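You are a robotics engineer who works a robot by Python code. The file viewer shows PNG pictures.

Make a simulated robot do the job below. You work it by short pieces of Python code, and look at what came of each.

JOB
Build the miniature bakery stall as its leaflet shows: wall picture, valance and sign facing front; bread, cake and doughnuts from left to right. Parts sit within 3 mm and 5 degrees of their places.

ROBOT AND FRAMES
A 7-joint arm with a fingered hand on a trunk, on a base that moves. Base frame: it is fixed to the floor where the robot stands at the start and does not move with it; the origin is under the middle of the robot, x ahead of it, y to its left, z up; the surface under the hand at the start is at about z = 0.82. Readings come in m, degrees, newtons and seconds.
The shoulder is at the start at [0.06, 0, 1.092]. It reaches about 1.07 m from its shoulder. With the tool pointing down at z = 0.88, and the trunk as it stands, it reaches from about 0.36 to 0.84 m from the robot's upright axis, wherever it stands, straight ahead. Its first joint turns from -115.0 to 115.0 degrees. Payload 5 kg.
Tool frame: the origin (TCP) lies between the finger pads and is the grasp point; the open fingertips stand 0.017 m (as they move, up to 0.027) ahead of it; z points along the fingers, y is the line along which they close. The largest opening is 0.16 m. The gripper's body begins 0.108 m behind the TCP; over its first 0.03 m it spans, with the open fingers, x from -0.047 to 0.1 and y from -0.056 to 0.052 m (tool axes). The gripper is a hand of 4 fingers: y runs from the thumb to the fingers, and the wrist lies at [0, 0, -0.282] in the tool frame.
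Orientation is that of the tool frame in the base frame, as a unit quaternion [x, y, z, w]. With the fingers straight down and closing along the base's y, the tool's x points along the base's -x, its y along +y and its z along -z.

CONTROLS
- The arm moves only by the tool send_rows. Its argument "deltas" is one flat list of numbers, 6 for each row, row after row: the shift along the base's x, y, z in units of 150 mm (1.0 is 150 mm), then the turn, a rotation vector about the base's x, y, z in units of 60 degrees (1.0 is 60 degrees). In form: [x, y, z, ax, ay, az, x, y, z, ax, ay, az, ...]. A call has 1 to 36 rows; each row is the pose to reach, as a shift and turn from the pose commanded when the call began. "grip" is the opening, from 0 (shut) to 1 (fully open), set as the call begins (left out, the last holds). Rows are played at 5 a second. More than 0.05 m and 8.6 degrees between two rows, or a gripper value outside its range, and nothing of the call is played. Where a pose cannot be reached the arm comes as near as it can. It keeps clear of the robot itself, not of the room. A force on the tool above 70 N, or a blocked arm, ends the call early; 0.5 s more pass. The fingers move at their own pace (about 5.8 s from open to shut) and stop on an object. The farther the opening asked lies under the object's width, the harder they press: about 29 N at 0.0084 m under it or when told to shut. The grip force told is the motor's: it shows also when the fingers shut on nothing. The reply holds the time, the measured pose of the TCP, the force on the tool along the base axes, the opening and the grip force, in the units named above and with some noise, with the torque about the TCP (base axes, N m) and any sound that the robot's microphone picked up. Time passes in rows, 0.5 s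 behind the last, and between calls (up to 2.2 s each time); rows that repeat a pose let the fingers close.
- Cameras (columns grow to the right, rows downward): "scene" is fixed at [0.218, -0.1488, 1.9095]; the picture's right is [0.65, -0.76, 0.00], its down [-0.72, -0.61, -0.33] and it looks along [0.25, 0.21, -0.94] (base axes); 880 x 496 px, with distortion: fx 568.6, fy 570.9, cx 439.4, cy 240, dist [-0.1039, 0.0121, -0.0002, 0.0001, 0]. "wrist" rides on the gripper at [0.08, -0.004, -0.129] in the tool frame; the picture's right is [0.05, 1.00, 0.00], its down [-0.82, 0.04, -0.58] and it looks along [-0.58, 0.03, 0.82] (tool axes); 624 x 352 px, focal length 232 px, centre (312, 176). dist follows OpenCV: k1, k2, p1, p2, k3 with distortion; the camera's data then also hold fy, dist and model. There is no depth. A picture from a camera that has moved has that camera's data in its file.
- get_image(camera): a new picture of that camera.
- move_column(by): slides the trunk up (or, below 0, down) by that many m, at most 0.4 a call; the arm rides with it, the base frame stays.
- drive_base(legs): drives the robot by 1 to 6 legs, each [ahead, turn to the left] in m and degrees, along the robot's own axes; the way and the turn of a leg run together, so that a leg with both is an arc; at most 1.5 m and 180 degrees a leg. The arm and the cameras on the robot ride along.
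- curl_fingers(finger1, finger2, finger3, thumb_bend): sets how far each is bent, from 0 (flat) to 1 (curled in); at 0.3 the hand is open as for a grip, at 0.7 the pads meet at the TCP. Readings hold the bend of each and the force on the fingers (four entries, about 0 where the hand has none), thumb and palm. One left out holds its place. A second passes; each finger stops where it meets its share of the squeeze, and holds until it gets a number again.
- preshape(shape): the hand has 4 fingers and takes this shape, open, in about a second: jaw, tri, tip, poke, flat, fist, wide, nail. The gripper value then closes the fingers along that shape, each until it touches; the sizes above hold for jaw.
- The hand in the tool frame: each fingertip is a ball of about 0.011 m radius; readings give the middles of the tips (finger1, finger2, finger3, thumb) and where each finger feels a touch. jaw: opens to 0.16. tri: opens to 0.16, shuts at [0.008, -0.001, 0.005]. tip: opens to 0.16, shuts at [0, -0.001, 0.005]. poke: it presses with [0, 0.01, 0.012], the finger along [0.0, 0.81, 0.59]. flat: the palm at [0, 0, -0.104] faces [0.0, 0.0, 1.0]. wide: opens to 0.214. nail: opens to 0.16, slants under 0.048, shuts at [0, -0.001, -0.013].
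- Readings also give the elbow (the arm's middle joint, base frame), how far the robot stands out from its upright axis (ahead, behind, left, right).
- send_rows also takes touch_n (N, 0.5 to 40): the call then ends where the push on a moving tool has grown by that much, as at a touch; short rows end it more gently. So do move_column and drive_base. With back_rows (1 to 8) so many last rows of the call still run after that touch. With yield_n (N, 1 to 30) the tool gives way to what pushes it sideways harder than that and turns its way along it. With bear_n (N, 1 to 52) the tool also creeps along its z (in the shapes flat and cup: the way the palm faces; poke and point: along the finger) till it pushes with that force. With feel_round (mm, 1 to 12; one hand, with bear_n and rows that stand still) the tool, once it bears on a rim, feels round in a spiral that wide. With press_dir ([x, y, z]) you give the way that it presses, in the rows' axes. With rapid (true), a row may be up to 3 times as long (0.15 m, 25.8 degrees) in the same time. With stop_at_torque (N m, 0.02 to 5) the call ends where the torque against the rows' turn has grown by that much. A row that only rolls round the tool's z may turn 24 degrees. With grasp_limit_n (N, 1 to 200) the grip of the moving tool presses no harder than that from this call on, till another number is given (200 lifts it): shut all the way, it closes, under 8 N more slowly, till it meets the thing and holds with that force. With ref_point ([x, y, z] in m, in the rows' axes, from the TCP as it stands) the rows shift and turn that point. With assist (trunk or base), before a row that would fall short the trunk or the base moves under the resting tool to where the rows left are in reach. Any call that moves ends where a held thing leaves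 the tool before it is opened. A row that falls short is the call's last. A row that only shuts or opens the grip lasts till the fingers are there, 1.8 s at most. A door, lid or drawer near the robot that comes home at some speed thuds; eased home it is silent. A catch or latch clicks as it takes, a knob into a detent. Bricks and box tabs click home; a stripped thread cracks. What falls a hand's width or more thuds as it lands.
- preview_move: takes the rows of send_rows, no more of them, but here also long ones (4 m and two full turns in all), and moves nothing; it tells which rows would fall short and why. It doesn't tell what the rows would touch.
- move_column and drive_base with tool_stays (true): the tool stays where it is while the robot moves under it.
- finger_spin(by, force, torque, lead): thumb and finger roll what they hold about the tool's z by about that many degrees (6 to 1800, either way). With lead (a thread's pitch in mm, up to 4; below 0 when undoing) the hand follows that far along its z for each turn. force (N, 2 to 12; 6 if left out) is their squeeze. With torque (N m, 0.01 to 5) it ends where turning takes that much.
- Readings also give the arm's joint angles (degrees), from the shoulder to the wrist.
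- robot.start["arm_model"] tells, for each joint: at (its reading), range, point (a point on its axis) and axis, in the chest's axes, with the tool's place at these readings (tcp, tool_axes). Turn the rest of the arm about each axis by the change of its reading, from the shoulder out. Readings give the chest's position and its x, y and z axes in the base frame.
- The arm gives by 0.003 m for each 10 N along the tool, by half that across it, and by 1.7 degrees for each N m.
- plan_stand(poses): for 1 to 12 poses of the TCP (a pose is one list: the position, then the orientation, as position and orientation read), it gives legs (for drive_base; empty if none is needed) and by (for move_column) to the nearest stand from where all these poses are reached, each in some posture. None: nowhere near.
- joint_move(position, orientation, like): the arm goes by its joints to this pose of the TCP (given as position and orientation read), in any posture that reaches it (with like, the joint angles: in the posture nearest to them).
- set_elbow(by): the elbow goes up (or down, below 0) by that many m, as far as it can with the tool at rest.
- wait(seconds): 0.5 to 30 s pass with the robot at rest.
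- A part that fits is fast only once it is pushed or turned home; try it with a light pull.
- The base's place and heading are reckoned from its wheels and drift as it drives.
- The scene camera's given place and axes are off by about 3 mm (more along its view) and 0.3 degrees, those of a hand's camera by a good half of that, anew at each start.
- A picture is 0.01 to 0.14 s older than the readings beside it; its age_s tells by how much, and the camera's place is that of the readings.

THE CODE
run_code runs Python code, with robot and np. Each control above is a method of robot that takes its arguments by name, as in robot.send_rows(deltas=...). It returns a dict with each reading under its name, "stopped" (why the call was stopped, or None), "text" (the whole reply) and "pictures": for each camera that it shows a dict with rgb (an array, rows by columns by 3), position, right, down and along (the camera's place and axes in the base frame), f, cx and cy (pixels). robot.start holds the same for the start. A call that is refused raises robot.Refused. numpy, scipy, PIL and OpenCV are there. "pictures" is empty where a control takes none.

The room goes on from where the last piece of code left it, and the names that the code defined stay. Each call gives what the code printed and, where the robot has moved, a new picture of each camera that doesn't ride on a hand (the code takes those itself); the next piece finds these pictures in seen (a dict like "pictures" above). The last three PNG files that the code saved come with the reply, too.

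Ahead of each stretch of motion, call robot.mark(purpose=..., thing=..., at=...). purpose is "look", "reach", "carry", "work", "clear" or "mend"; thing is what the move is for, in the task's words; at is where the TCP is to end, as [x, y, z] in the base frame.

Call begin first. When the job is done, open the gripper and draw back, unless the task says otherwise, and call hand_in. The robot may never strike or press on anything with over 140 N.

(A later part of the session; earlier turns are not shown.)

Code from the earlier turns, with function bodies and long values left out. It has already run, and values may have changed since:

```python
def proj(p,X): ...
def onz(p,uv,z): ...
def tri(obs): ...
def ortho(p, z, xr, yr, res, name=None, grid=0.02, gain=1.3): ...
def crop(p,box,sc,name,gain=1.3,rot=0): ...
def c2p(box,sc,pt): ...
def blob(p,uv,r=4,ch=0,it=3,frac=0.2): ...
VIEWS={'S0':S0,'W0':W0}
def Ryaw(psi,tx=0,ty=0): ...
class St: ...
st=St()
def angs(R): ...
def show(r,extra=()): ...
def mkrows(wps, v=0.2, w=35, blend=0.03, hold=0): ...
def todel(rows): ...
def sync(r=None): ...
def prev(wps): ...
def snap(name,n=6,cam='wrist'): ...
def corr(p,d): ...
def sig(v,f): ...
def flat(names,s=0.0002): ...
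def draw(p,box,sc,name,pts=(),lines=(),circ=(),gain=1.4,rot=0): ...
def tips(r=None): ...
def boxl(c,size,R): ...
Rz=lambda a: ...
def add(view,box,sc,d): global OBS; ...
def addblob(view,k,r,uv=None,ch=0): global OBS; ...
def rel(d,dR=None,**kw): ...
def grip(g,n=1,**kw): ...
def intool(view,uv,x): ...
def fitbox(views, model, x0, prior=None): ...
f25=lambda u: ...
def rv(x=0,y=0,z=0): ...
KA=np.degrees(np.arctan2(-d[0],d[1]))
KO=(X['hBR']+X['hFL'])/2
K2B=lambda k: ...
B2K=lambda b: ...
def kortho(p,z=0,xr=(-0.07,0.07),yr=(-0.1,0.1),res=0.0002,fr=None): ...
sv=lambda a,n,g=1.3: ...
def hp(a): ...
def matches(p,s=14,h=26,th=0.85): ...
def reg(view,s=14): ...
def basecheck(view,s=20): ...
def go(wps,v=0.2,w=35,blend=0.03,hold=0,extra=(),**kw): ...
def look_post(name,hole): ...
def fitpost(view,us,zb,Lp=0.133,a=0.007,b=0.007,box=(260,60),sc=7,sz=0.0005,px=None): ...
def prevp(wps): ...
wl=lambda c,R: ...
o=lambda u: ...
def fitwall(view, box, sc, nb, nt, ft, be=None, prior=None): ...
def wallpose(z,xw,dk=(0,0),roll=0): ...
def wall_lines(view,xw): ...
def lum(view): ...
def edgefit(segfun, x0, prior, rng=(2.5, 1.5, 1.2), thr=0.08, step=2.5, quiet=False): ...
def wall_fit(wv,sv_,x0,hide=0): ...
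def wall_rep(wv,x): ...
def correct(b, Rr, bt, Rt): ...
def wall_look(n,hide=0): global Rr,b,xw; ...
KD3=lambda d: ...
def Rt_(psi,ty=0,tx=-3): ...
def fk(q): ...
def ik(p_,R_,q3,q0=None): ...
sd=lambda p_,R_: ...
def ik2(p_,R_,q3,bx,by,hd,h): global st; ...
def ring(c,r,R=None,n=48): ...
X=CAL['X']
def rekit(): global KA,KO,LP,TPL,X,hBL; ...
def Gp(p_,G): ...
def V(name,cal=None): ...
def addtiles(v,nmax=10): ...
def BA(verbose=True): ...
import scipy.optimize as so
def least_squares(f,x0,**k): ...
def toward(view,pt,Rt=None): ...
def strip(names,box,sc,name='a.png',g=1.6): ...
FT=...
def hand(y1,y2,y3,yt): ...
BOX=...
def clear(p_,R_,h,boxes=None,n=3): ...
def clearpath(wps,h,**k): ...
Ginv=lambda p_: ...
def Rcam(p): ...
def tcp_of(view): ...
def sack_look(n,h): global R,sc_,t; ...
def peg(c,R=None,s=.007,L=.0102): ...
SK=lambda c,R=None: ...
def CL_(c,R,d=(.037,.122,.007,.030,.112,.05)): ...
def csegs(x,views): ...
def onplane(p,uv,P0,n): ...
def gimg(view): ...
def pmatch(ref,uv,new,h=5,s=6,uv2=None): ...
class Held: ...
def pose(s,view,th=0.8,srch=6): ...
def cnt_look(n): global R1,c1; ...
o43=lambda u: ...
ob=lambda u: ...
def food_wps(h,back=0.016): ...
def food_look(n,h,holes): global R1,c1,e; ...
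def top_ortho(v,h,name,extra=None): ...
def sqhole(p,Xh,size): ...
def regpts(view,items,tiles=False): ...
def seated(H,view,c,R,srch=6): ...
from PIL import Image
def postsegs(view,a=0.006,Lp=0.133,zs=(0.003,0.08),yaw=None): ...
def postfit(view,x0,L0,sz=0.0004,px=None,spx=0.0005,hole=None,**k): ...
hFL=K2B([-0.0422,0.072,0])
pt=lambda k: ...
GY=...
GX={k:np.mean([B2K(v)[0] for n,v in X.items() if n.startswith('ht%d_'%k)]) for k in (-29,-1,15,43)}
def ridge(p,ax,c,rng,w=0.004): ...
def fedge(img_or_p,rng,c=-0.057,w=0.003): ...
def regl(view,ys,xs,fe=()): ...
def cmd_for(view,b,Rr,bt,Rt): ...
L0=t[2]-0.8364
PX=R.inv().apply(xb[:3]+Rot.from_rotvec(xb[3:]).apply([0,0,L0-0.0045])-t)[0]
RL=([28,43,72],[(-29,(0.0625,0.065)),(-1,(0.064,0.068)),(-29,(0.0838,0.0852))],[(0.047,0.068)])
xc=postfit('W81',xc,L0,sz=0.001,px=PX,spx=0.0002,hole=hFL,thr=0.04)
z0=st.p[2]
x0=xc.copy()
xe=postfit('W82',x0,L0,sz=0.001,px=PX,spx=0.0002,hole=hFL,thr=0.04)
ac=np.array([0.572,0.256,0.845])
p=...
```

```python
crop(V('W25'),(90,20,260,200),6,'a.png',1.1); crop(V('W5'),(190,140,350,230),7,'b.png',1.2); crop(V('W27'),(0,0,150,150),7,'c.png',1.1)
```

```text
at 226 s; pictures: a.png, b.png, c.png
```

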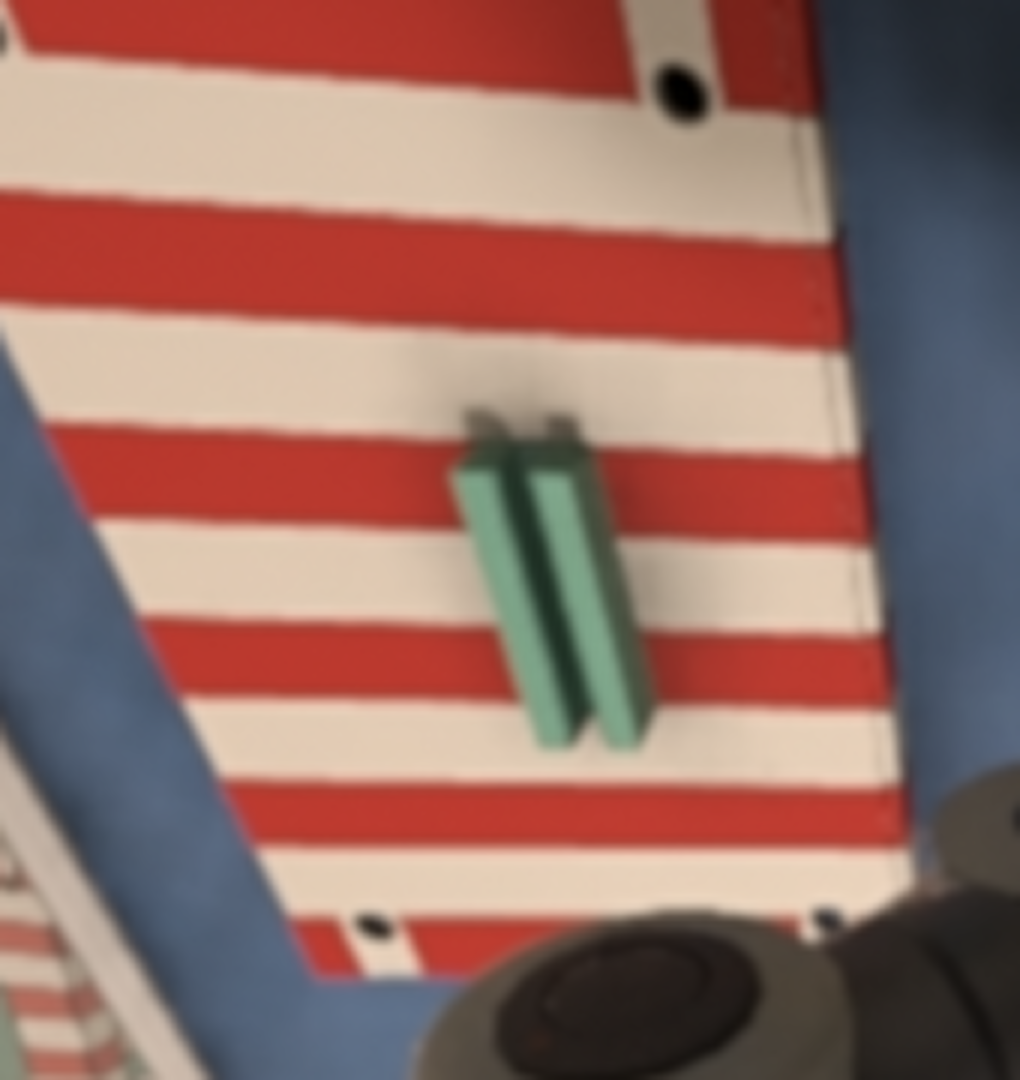

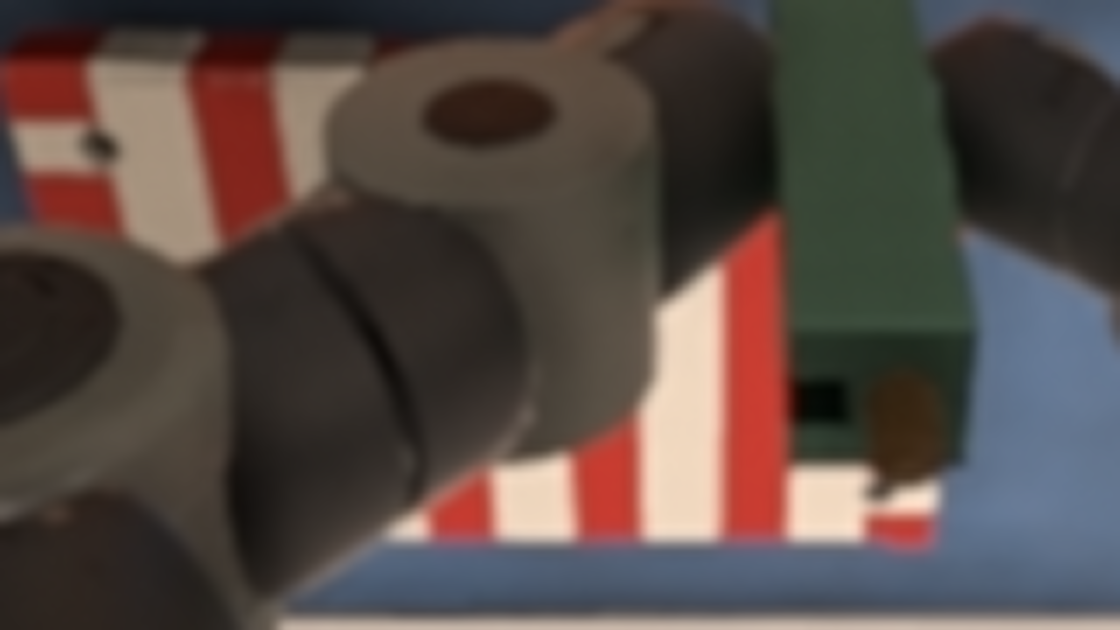

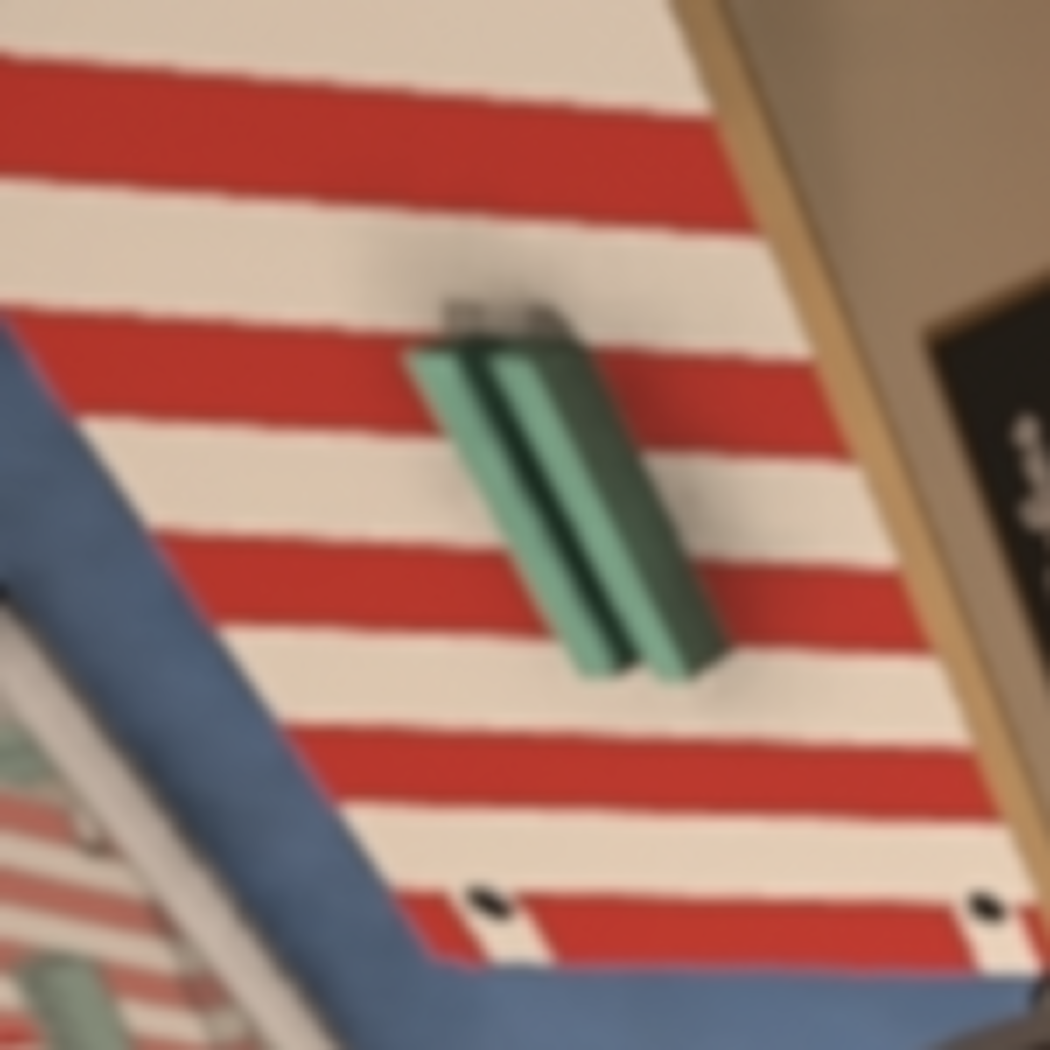

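```python
crop(V('W1'),(130,100,300,210),7,'a.png',1.2); crop(V('W47'),(420,160,560,250),8,'b.png',1.2); crop(V('W0'),(200,80,330,170),9,'c.png',1.2)
```

```text
at 226 s; pictures: a.png, b.png, c.png
```

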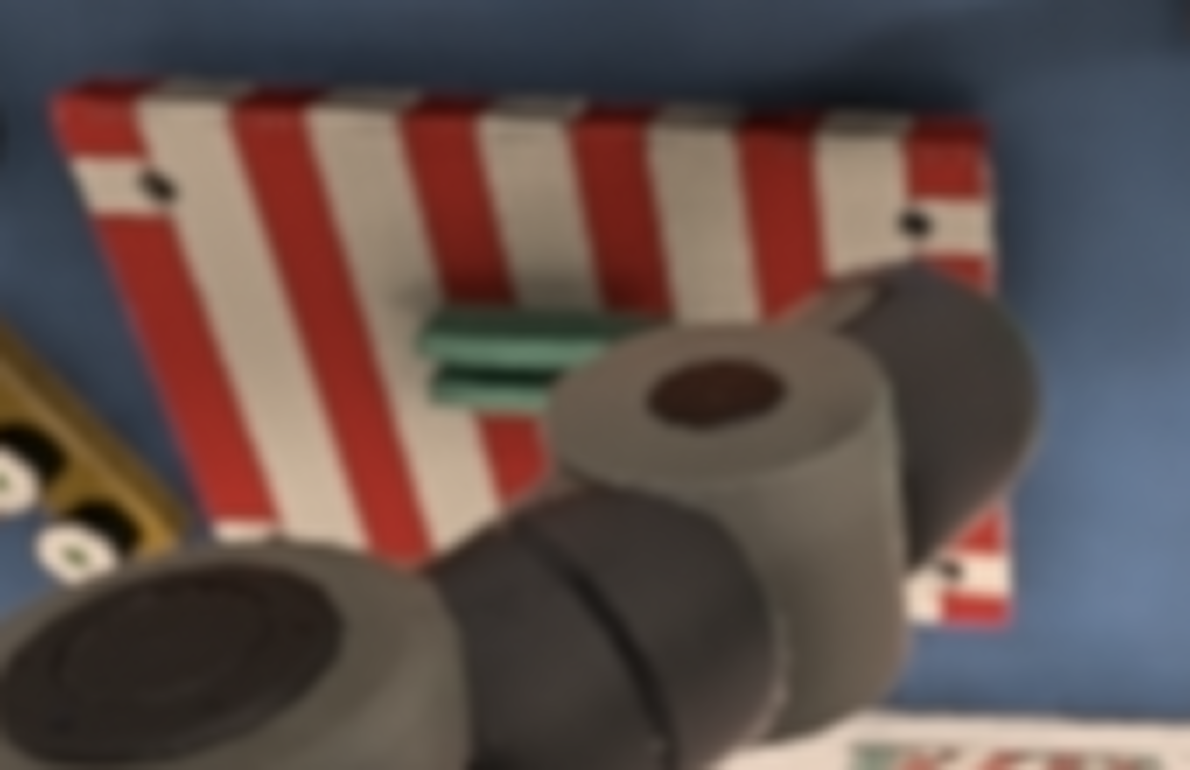

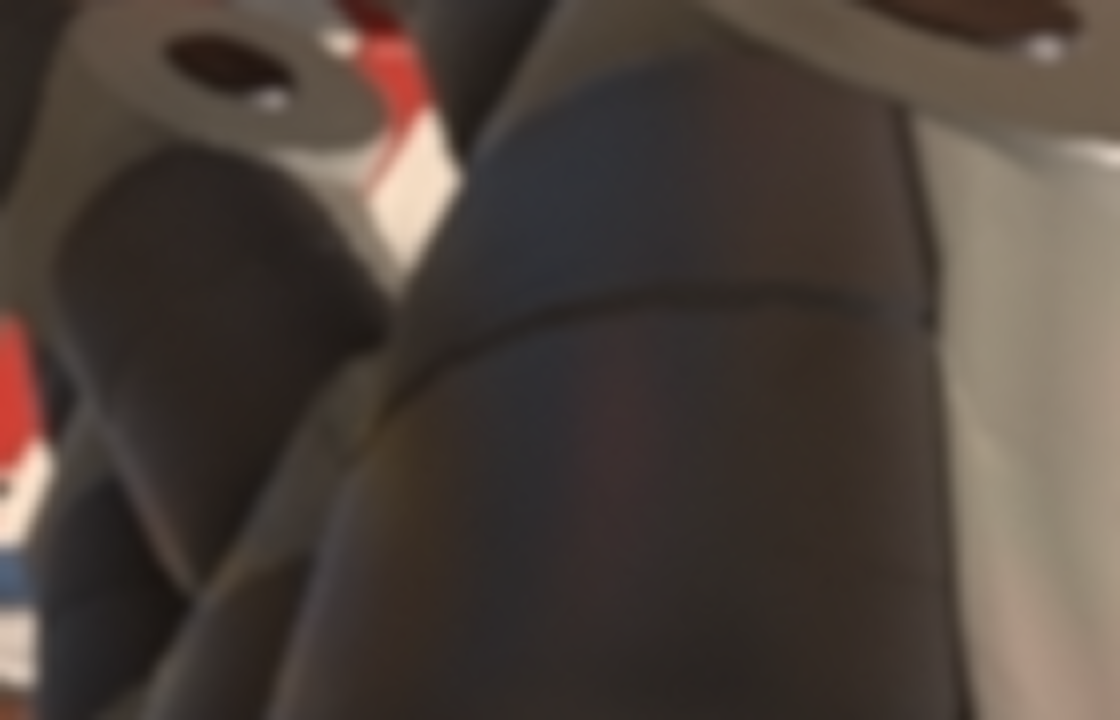

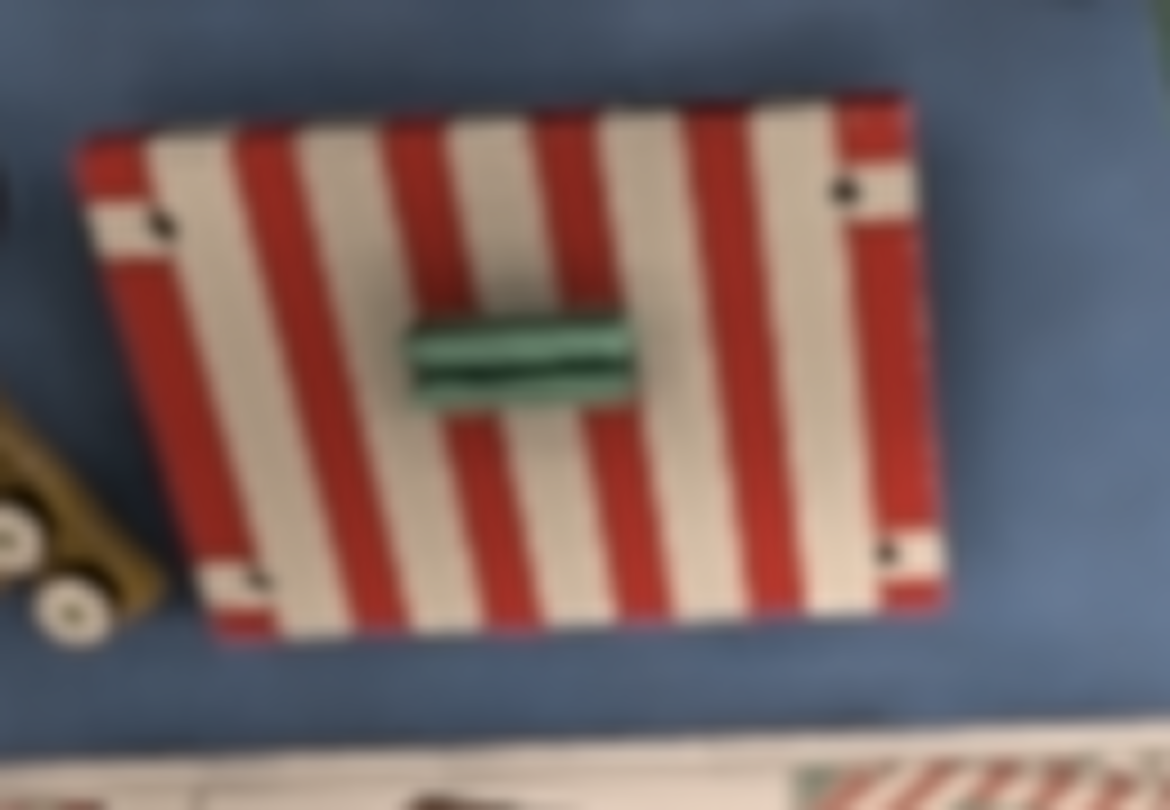

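```python
CB={'W25':((90,20),6),'W27':((0,0),7),'W1':((130,100),7),'W0':((200,80),9),'S65':((335,120),9),'W5':((190,140),7)}
OB={'dFR':{'W25':(683,94),'W1':(157,186),'W0':(162,226),'S65':(738,766),'W5':(99,146)},
 'dFL':{'W27':(987,908),'W1':(914,223),'W0':(845,191),'S65':(235,444),'W25':(826,920)},
 'dBL':{'W25':(374,926),'W27':(490,902),'W1':(948,571),'W0':(885,552),'S65':(441,179)},
 'dBR':{'W0':(258,581),'S65':(951,494)},
 'hTBR':{'W25':(452,468),'W27':(405,353),'W1':(432,402),'W0':(415,408),'S65':(661,516)},
 'hTFR':{'W25':(570,472),'W27':(525,357),'W1':(421,338),'W0':(409,338),'S65':(622,566)},
 'hTFL':{'W25':(643,749),'W27':(695,681),'W0':(631,331),'S65':(455,458)},
 'hTBL':{'W25':(540,748),'W27':(581,676),'W0':(636,399),'S65':(495,407)},
 'cBL':{'W25':(314,979),'W27':(433,964),'W1':(1012,626),'W0':(948,610),'S65':(436,111)},
 'cFR':{'W1':(50,97),'W0':(75,147),'S65':(750,853)},'cFL':{'W1':(988,140),'W0':(910,104),'S65':(146,468)},'cBR':{'W0':(216,642),'S65':(1031,475)}}
for k,o in OB.items():
    ob=[(V(v),c2p(*CB[v],u)) for v,u in o.items()]
    s=so.least_squares(lambda x:np.concatenate([proj(p,x)[0]-u for p,u in ob]),ac); X['aw_'+k]=s.x
    print(k,np.round(s.x,4),np.round(B2K(s.x)*1e3,1),np.round(s.fun,1))
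```

```text
dFR [0.5394 0.1792 0.8417] [122.5 -53.2  -2.8] [ 0.   0.1  0.   0.1 -0.   0.   0.3  0.2 -0.  -0. ]
dFL [0.5254 0.323  0.8412] [123.5  91.2  -3.2] [-0.2 -0.2  0.3  0.2 -0.   0.1  0.2  0.2  0.5  0.1]
dBL [0.6088 0.3328 0.8412] [207.6  92.2  -3.3] [ 0.3  0.2 -0.2 -0.1  0.2 -0.2  0.   0.2  0.4  0.2]
dBR [0.6227 0.1865 0.8423] [206.1 -54.6  -2.1] [ 0.   0.1 -0.   0.1]
hTBR [0.5725 0.231  0.8547] [160.8  -5.2  10.2] [ 0.2  0.2  0.3 -0.5  0.1  0.3 -0.3  0.2  0.1 -0.7]
hTFR [0.5578 0.2299 0.8532] [146.1  -4.7   8.7] [-0.8  0.1  0.9  0.1 -0.2 -0.4 -0.9  0.4  0.2 -0.7]
hTFL [0.5527 0.278  0.8527] [146.   43.6   8.3] [-0.3 -0.   0.2 -0.  -0.4 -0.3 -0.2 -0.4]
hTBL [0.5681 0.2787 0.8543] [161.4  42.7   9.9] [-0.   0.   0.2 -0.1 -0.2  0.1 -0.  -0.4]
cBL [0.6228 0.3475 0.8414] [222.9 105.4  -3.1] [-0.   0.1  0.3 -0.1 -0.1 -0.  -0.1 -0.   0.2 -0.5]
cFR [0.5241 0.1639 0.8415] [105.7 -66.9  -2.9] [ 0.1  0.1 -0.2  0.2 -0.3  0.3]
cFL [0.5071 0.336  0.8395] [106.7 106.   -5. ] [ 0.1  0.3 -0.1 -0.1 -0.1  0.4]
cBR [0.6379 0.1748 0.8445] [220.  -67.8   0.1] [-0.  -0.1  0.  -0.1]
at 226 s; pictures: none, as the robot has not moved
```

```python
crop(V('W29'),(300,235,410,300),10,'a.png',1.5); crop(V('W60'),(200,230,330,310),9,'b.png',1.5); crop(V('W52'),(240,250,350,315),10,'c.png',1.5)
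```

```text
at 226 s; pictures: a.png, b.png, c.png
```

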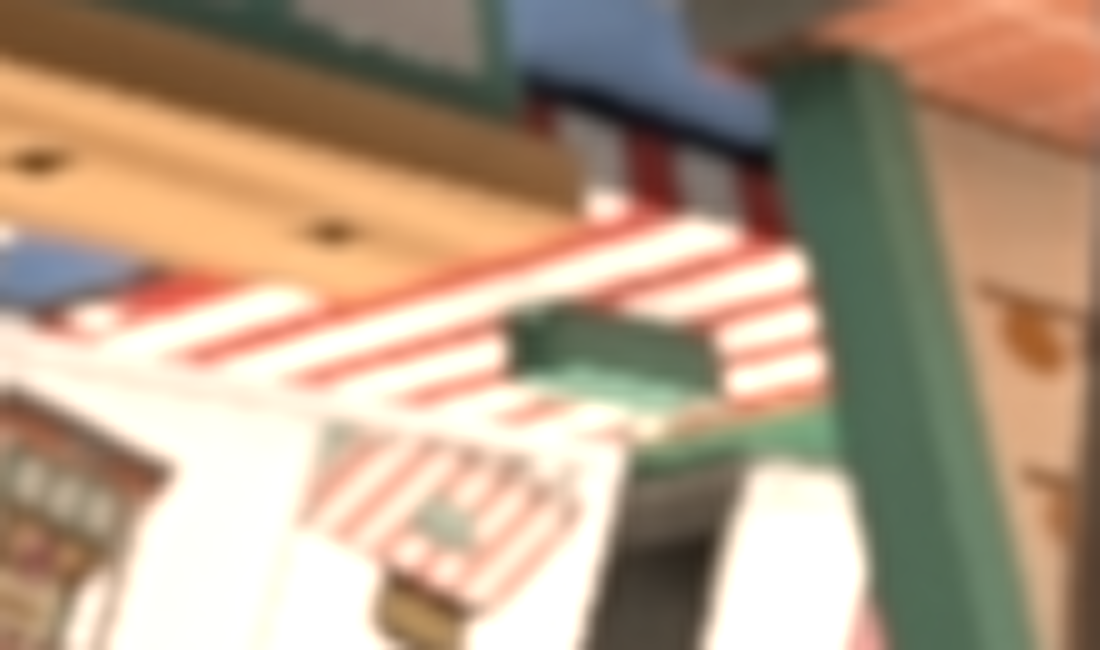

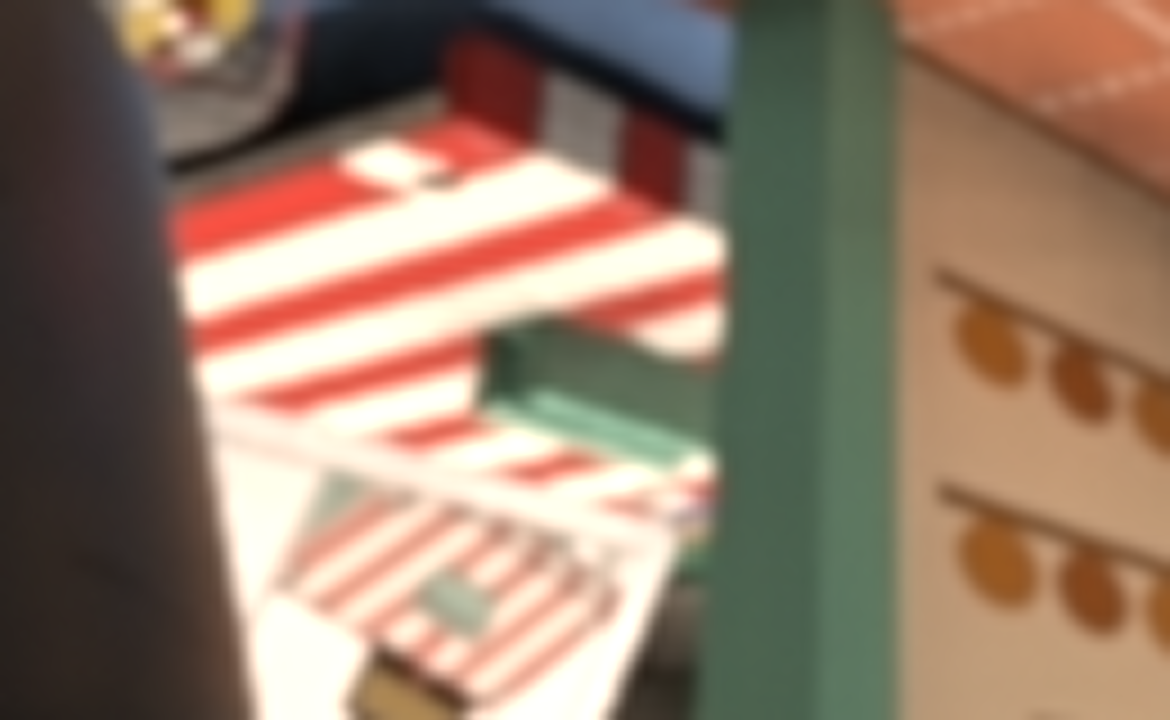

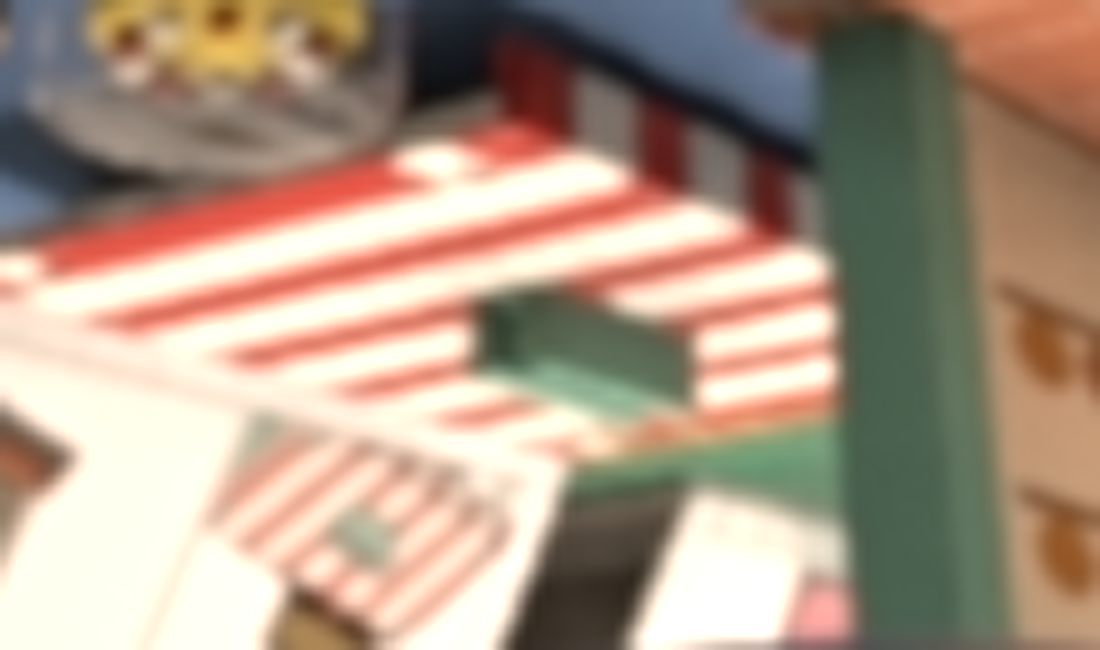

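```python
p=V('W60'); c=X['aw_cFR']; print('px/mm',proj(p,c)-proj(p,c-[0,0,.001]),(proj(p,c)-[200,230])*9)
def trf(o):
    ob=[(V(v),np.array(u,float)) for v,u in o.items()]; x0=tri(ob)[0]
    s=so.least_squares(lambda x:np.concatenate([proj(p,x)[0]-u for p,u in ob]),x0); print(np.round(s.x,4),np.round(B2K(s.x)*1e3,1),np.round(s.fun,1)); return s.x
h2=lambda u:c2p((0,0),2,u)
reg('W78')
trf({'W72':h2((668,122)),'W79':h2((675,40)),'W78':h2((968,130))})
trf({'W72':h2((701,124)),'W79':h2((712,42)),'W78':h2((989,131))})
trf({'W26':h2((303,355)),'W21':h2((345,297)),'W72':h2((615,538)),'W79':h2((617,515)),'W78':h2((808,466))})
print(FT)
crop(V('S65'),(360,0,620,220),5,'a.png',1.2)
```

```text
px/mm [[-0.1055  0.8094]] [[452.3327 114.1062]]
no reg 1
[0.3221 0.3975 0.8225] [-70.9 186.5 -21.9] [-0.1  0.5  0.2 -0.6 -0.2  0.1]
[0.3206 0.4141 0.8212] [-70.7 203.1 -23.3] [ 0.1  0.3 -0.  -0.3 -0.1  0.1]
[0.6607 0.4212 0.825 ] [268.4 174.8 -19.4] [ 0.1 -0.3 -0.2  0.1 -0.2 -0.   0.1 -0.1  0.4  0.2]
[[ 0.005   0.0065  0.026  -0.012   0.046  -0.048 ]
 [ 0.013   0.0065  0.033  -0.012   0.05   -0.049 ]
 [ 0.031   0.0056  0.049  -0.012   0.061  -0.053 ]
 [ 0.062   0.013   0.069  -0.012   0.067  -0.056 ]
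 [ 0.095   0.004   0.0916 -0.019   0.0746 -0.059 ]
 [ 0.124  -0.014   0.107  -0.032   0.079  -0.063 ]]
at 226 s; pictures: a.png
```

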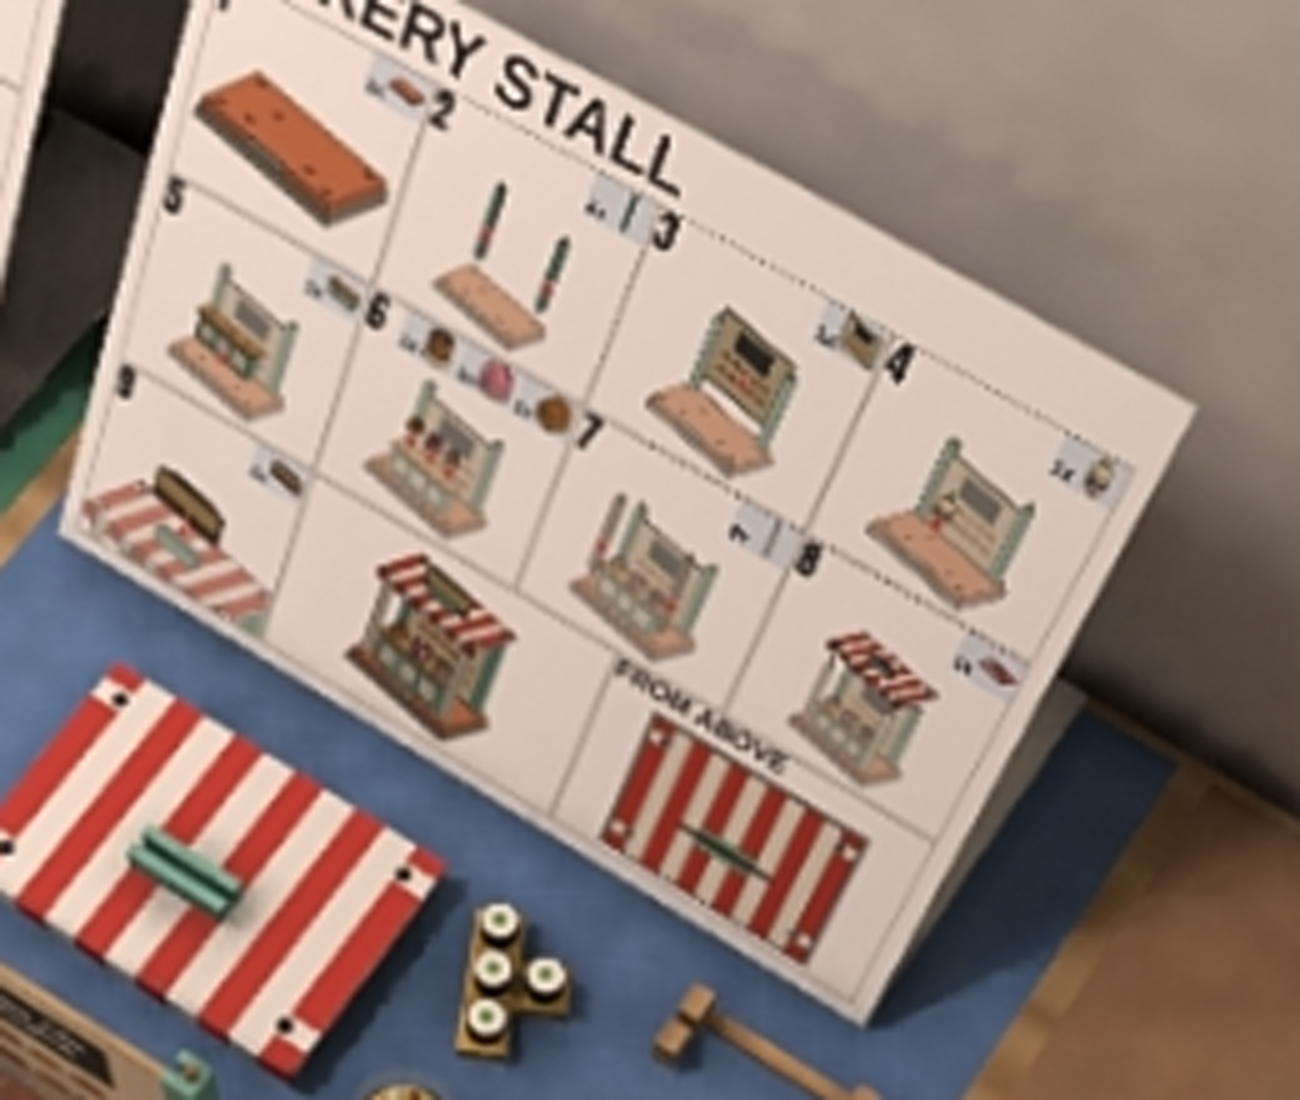

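```python
BOX.pop('w1'); BOX['pFL']=((-0.0422,0.072,0.0705),(0.012,0.012,0.141)); BOX['table']=((0.2,0,-0.072),(0.544,2,0.1))
robot.mark(purpose='clear',thing='front post',at=(st.p+[0,0,0.08]).tolist())
r=grip(0.036,1)
snap('W83',12); regl('W83',*RL); t,_=tcp_of('W83'); xg=postfit('W83',xe,t[2]-KO[2],sz=0.0002,hole=hFL,thr=0.04)
r=go([(st.p+[0,0,0.08],st.R)],v=0.09)
snap('W84',12)
Ra=Ryaw(KA-90.4,-1.0)
w1_=(K2B([0.0,0.026,0.18]),Ra); w2_=(K2B([0.12,0.04,0.178]),Ra); w3_=(K2B([0.166,0.045,0.13]),Ra); w4_=(K2B([0.166,0.045,0.005]),Ra)
print(robot.preview_move(deltas=todel([w1_,w2_,w3_,w4_]))['text'][:300])
print(clearpath([w1_],hand(.091,.091,.091,-.093))); print(clearpath([w1_,w2_,w3_,w4_],hand(.077,.077,.077,-.079)))
```

```text
t 227.4 stop None pos [0.3619 0.2884 0.9455] ang [ 6.19 -4.02  0.13] F [-0.2, 0.5, 0.1] T [-0.02, -0.02, 0.0] w 0.0359 ff 0.1
   q [9.7, 26.6, 51.8, 106.4, -38.8, 65.7, -63.7] elbow [0.134, 0.0036, 1.3977] fingerF [0.0, 0.0, 0.0, 0.1, 0.0, 0.1]
   fingertips [[0.0299, 0.1243, -0.0145], [-0.0005, 0.0276, 0.0062], [-0.0299, 0.1255, -0.0145], [0.0004, -0.0303, 0.0036]]
regl W83 before [-1.  -0.9 -1.5  0.5  0.5 -0.4] after [ 0.   0.1 -0.6  0.1  0.  -0.8]
edges 0:3/0.0 1:12/0.1 2:2/-0.4 3:6/-0.0 4:6/-0.0 5:5/0.1 6:2/-0.0
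bottom kit mm [-41.6  72.1   0. ] tilt [0.  0.6 0.1] pinch(tool) [-0.0008 -0.0001  0.0045] below tcp 0.1006
peg tip - hole mm [ 0.5  0.2 -9.5]
t 229.0 stop None pos [0.3618 0.2889 1.0255] ang [ 6.19 -4.02  0.13] F [-0.4, 0.6, -0.5] T [0.02, 0.0, -0.01] w 0.0358 ff 0.1
   q [13.2, 21.2, 55.8, 100.4, -37.4, 77.8, -71.4] elbow [0.1013, -0.0052, 1.4159] fingerF [0.0, 0.0, 0.1, 0.0, 0.0, 0.0]
every row is in reach
fingertips at the last pose, as now bent (base frame): [[0.691, 0.322, 0.863], [0.6, 0.283, 0.843], [0.698, 0.263, 0.864], [0.542, 0.278, 0.844]]
[(31.4, ('pBL', 'f2')), (33.2, ('pBL', 'f3')), (33.6, ('pBL', 'f1')), (41.6, ('pFR', 'th'))]
[(8.9, ('table', 'f1')), (12.5, ('wall', 'th')), (13.5, ('pBL', 'th')), (20.3, ('floor', 'th'))]
at 229 s; pictures: scene, a.png
```

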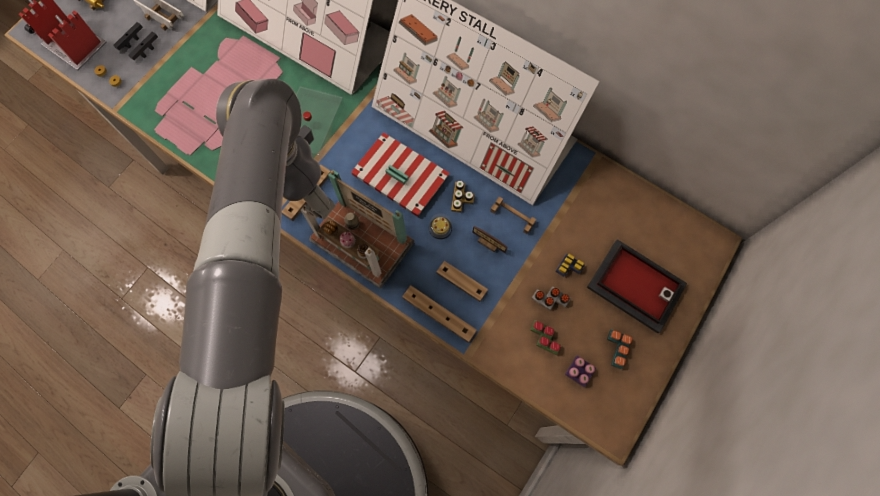

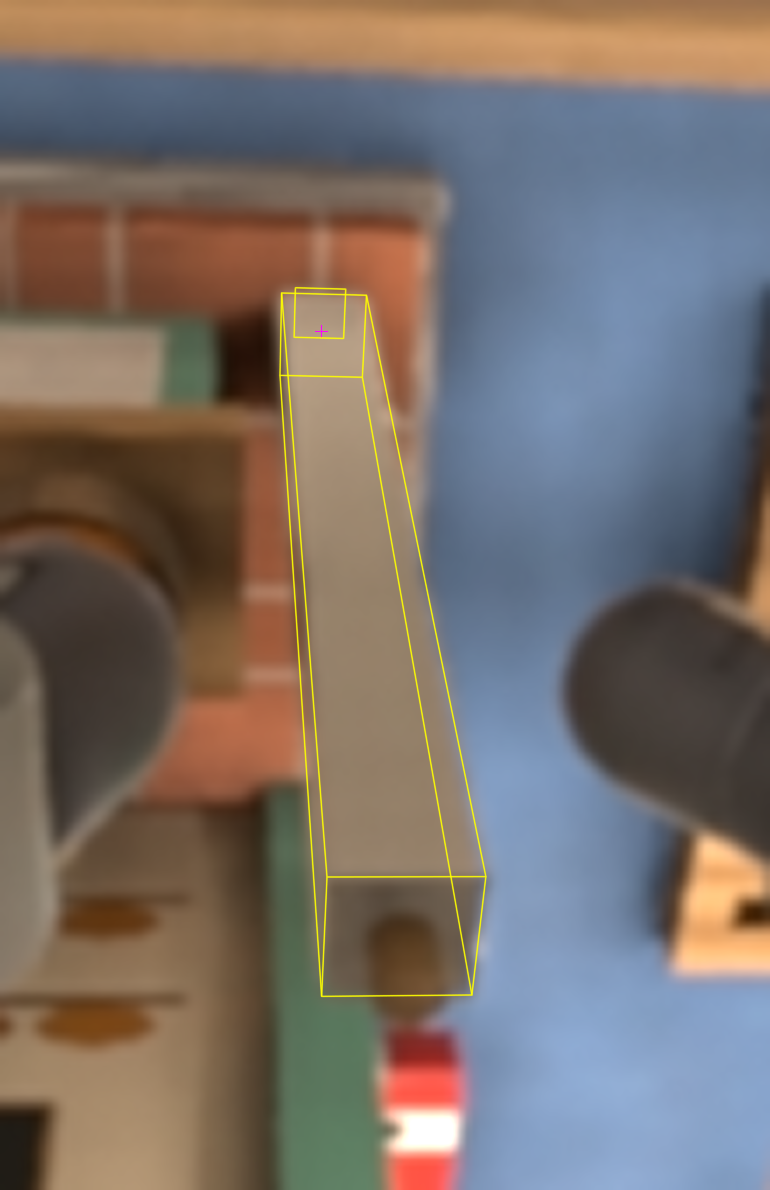

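```python
robot.mark(purpose='reach',thing='awning',at=K2B([0.165,0.043,0.0]).tolist())
r=robot.preshape(shape='jaw'); show(r,['fingertips'])
r=go([w1_],v=0.1,w=42,grip=0.134/0.16,extra=['fingertips'])
snap('W85',16); snap('S85',8,cam='scene'); reg('W85')
PK=np.array([[-0.0422,0.072],[-0.0422,-0.072],[0.0422,0.0737],[0.0422,-0.0737]])
PINS=K2B(np.c_[PK,[0.141]*4])
draw(V('W85'),(0,0,624,352),2,'a.png',pts=PINS,gain=1.4)
```

```text
t 229.9 stop None pos [0.3619 0.2888 1.0254] ang [ 6.19 -4.02  0.13] F [-0.4, -0.8, 0.1] T [0.01, -0.01, 0.03] w 0.1593 ff 0.0
   q [13.1, 21.2, 55.8, 100.3, -37.5, 77.8, -71.4] elbow [0.1013, -0.0052, 1.4159] fingerF [0.0, 0.0, 0.0, 0.1, 0.0, 0.0]
   fingertips [[0.0294, 0.0907, 0.007], [0.0001, 0.0861, 0.0073], [-0.03, 0.0918, 0.0065], [0.0003, -0.091, 0.0041]]
t 232.9 stop None pos [0.4089 0.2448 1.0236] ang [-84.49  -1.14   0.11] F [-0.5, 1.1, 0.1] T [-0.01, -0.01, 0.05] w 0.1338 ff 0.0
   q [1.0, 19.6, 35.2, 96.3, -35.0, 79.0, 9.6] elbow [0.0984, 0.0237, 1.4178] fingerF [0.0, 0.0, 0.0, 0.0, 0.1, 0.0]
   fingertips [[0.0298, 0.0785, 0.0063], [0.0, 0.0783, 0.0069], [-0.0296, 0.0782, 0.0064], [-0.0001, -0.0791, 0.0046]]
reg W85 10 shift mm [-0.68 -0.44  0.  ] corr [ 0.1 -0.2  0.1  0.8  1.9 -0.9] rms 0.1
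at 233 s; pictures: scene, a.png
```

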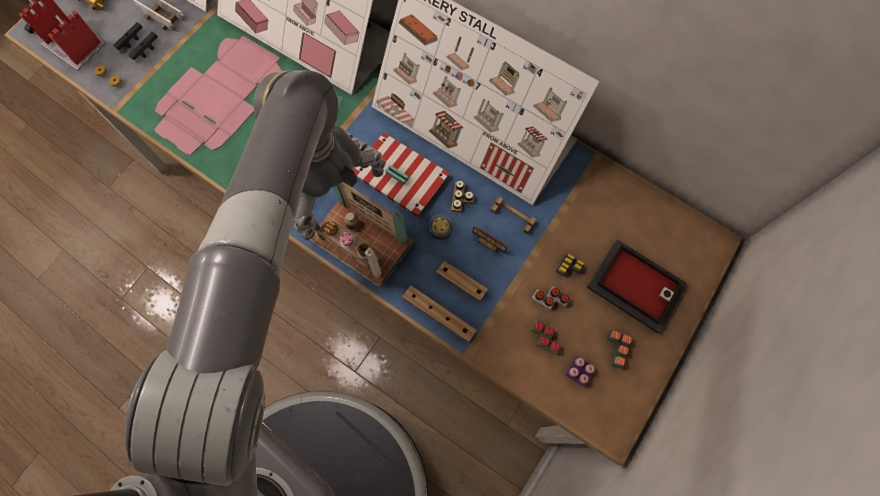

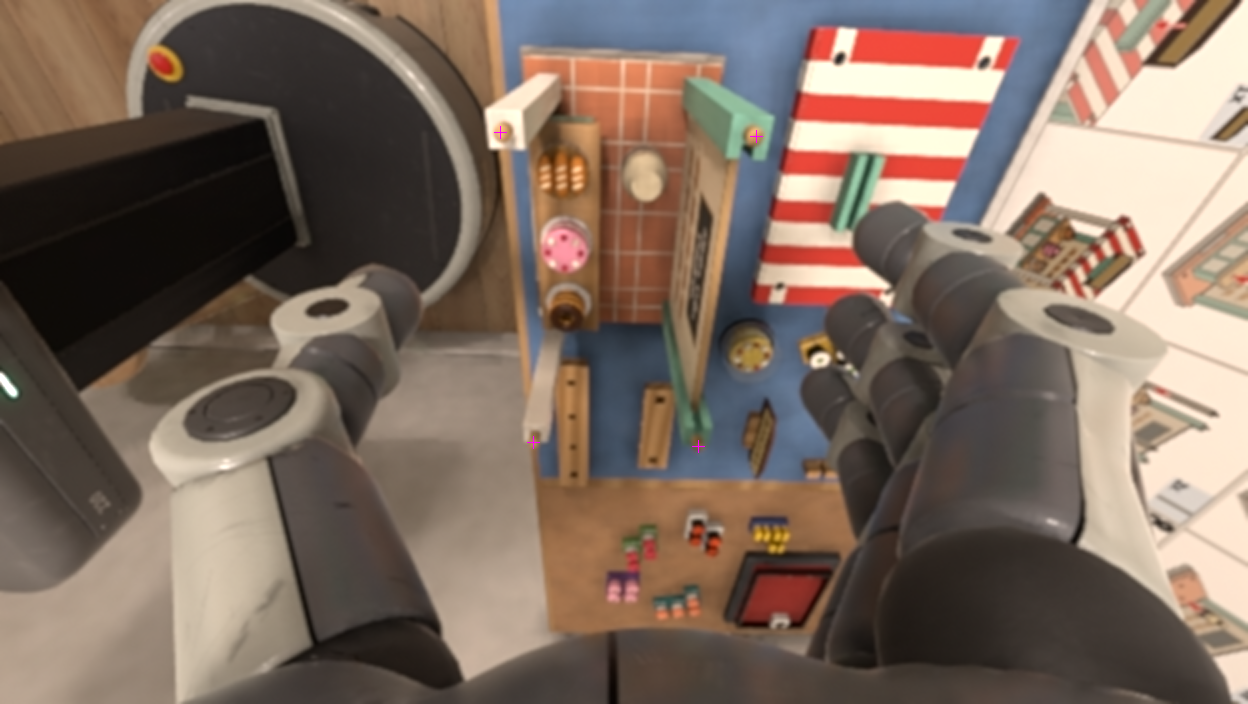

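```python
def tiles_(view,pts,r=16,sc=14,lines=None,gain=1.3,name='a.png',cols=2):
    p=V(view); ims=[]
    for i,c in enumerate(pts):
        u=np.round(proj(p,c)[0]).astype(int); draw(p,(u[0]-r,u[1]-r,u[0]+r,u[1]+r),sc,'/tmp/t.png',lines=lines[i] if lines else [],pts=[c],gain=gain); ims.append(np.array(Image.open('/tmp/t.png').convert('RGB')))
    while len(ims)%cols: ims.append(ims[0]*0)
    Image.fromarray(np.vstack([np.hstack(ims[i:i+cols]) for i in range(0,len(ims),cols)])).save(name)
    import os; os.remove('/tmp/t.png')
def pinlines(PK):
    L=[]
    for i,k in enumerate(PK):
        a=0.012 if i<2 else 0.014; c=np.array([k[0],np.sign(k[1])*0.072])
        L.append([boxl(K2B([*c,0.1335]),[a,a,0],Rz(KA))[0],ring(K2B([*k,0.1335]),.0025,Rz(0)),ring(K2B([*k,0.141]),.0025,Rz(0))])
    return L
tiles_('W85',PINS,r=19,sc=14,lines=pinlines(PK))
tiles_('S85',PINS[[1,3]],r=10,sc=26,lines=[pinlines(PK)[i] for i in (1,3)],name='b.png',gain=1.6)
tiles_('W85',PINS,r=12,sc=22,name='c.png')
```

```text
at 233 s; pictures: a.png, b.png, c.png
```

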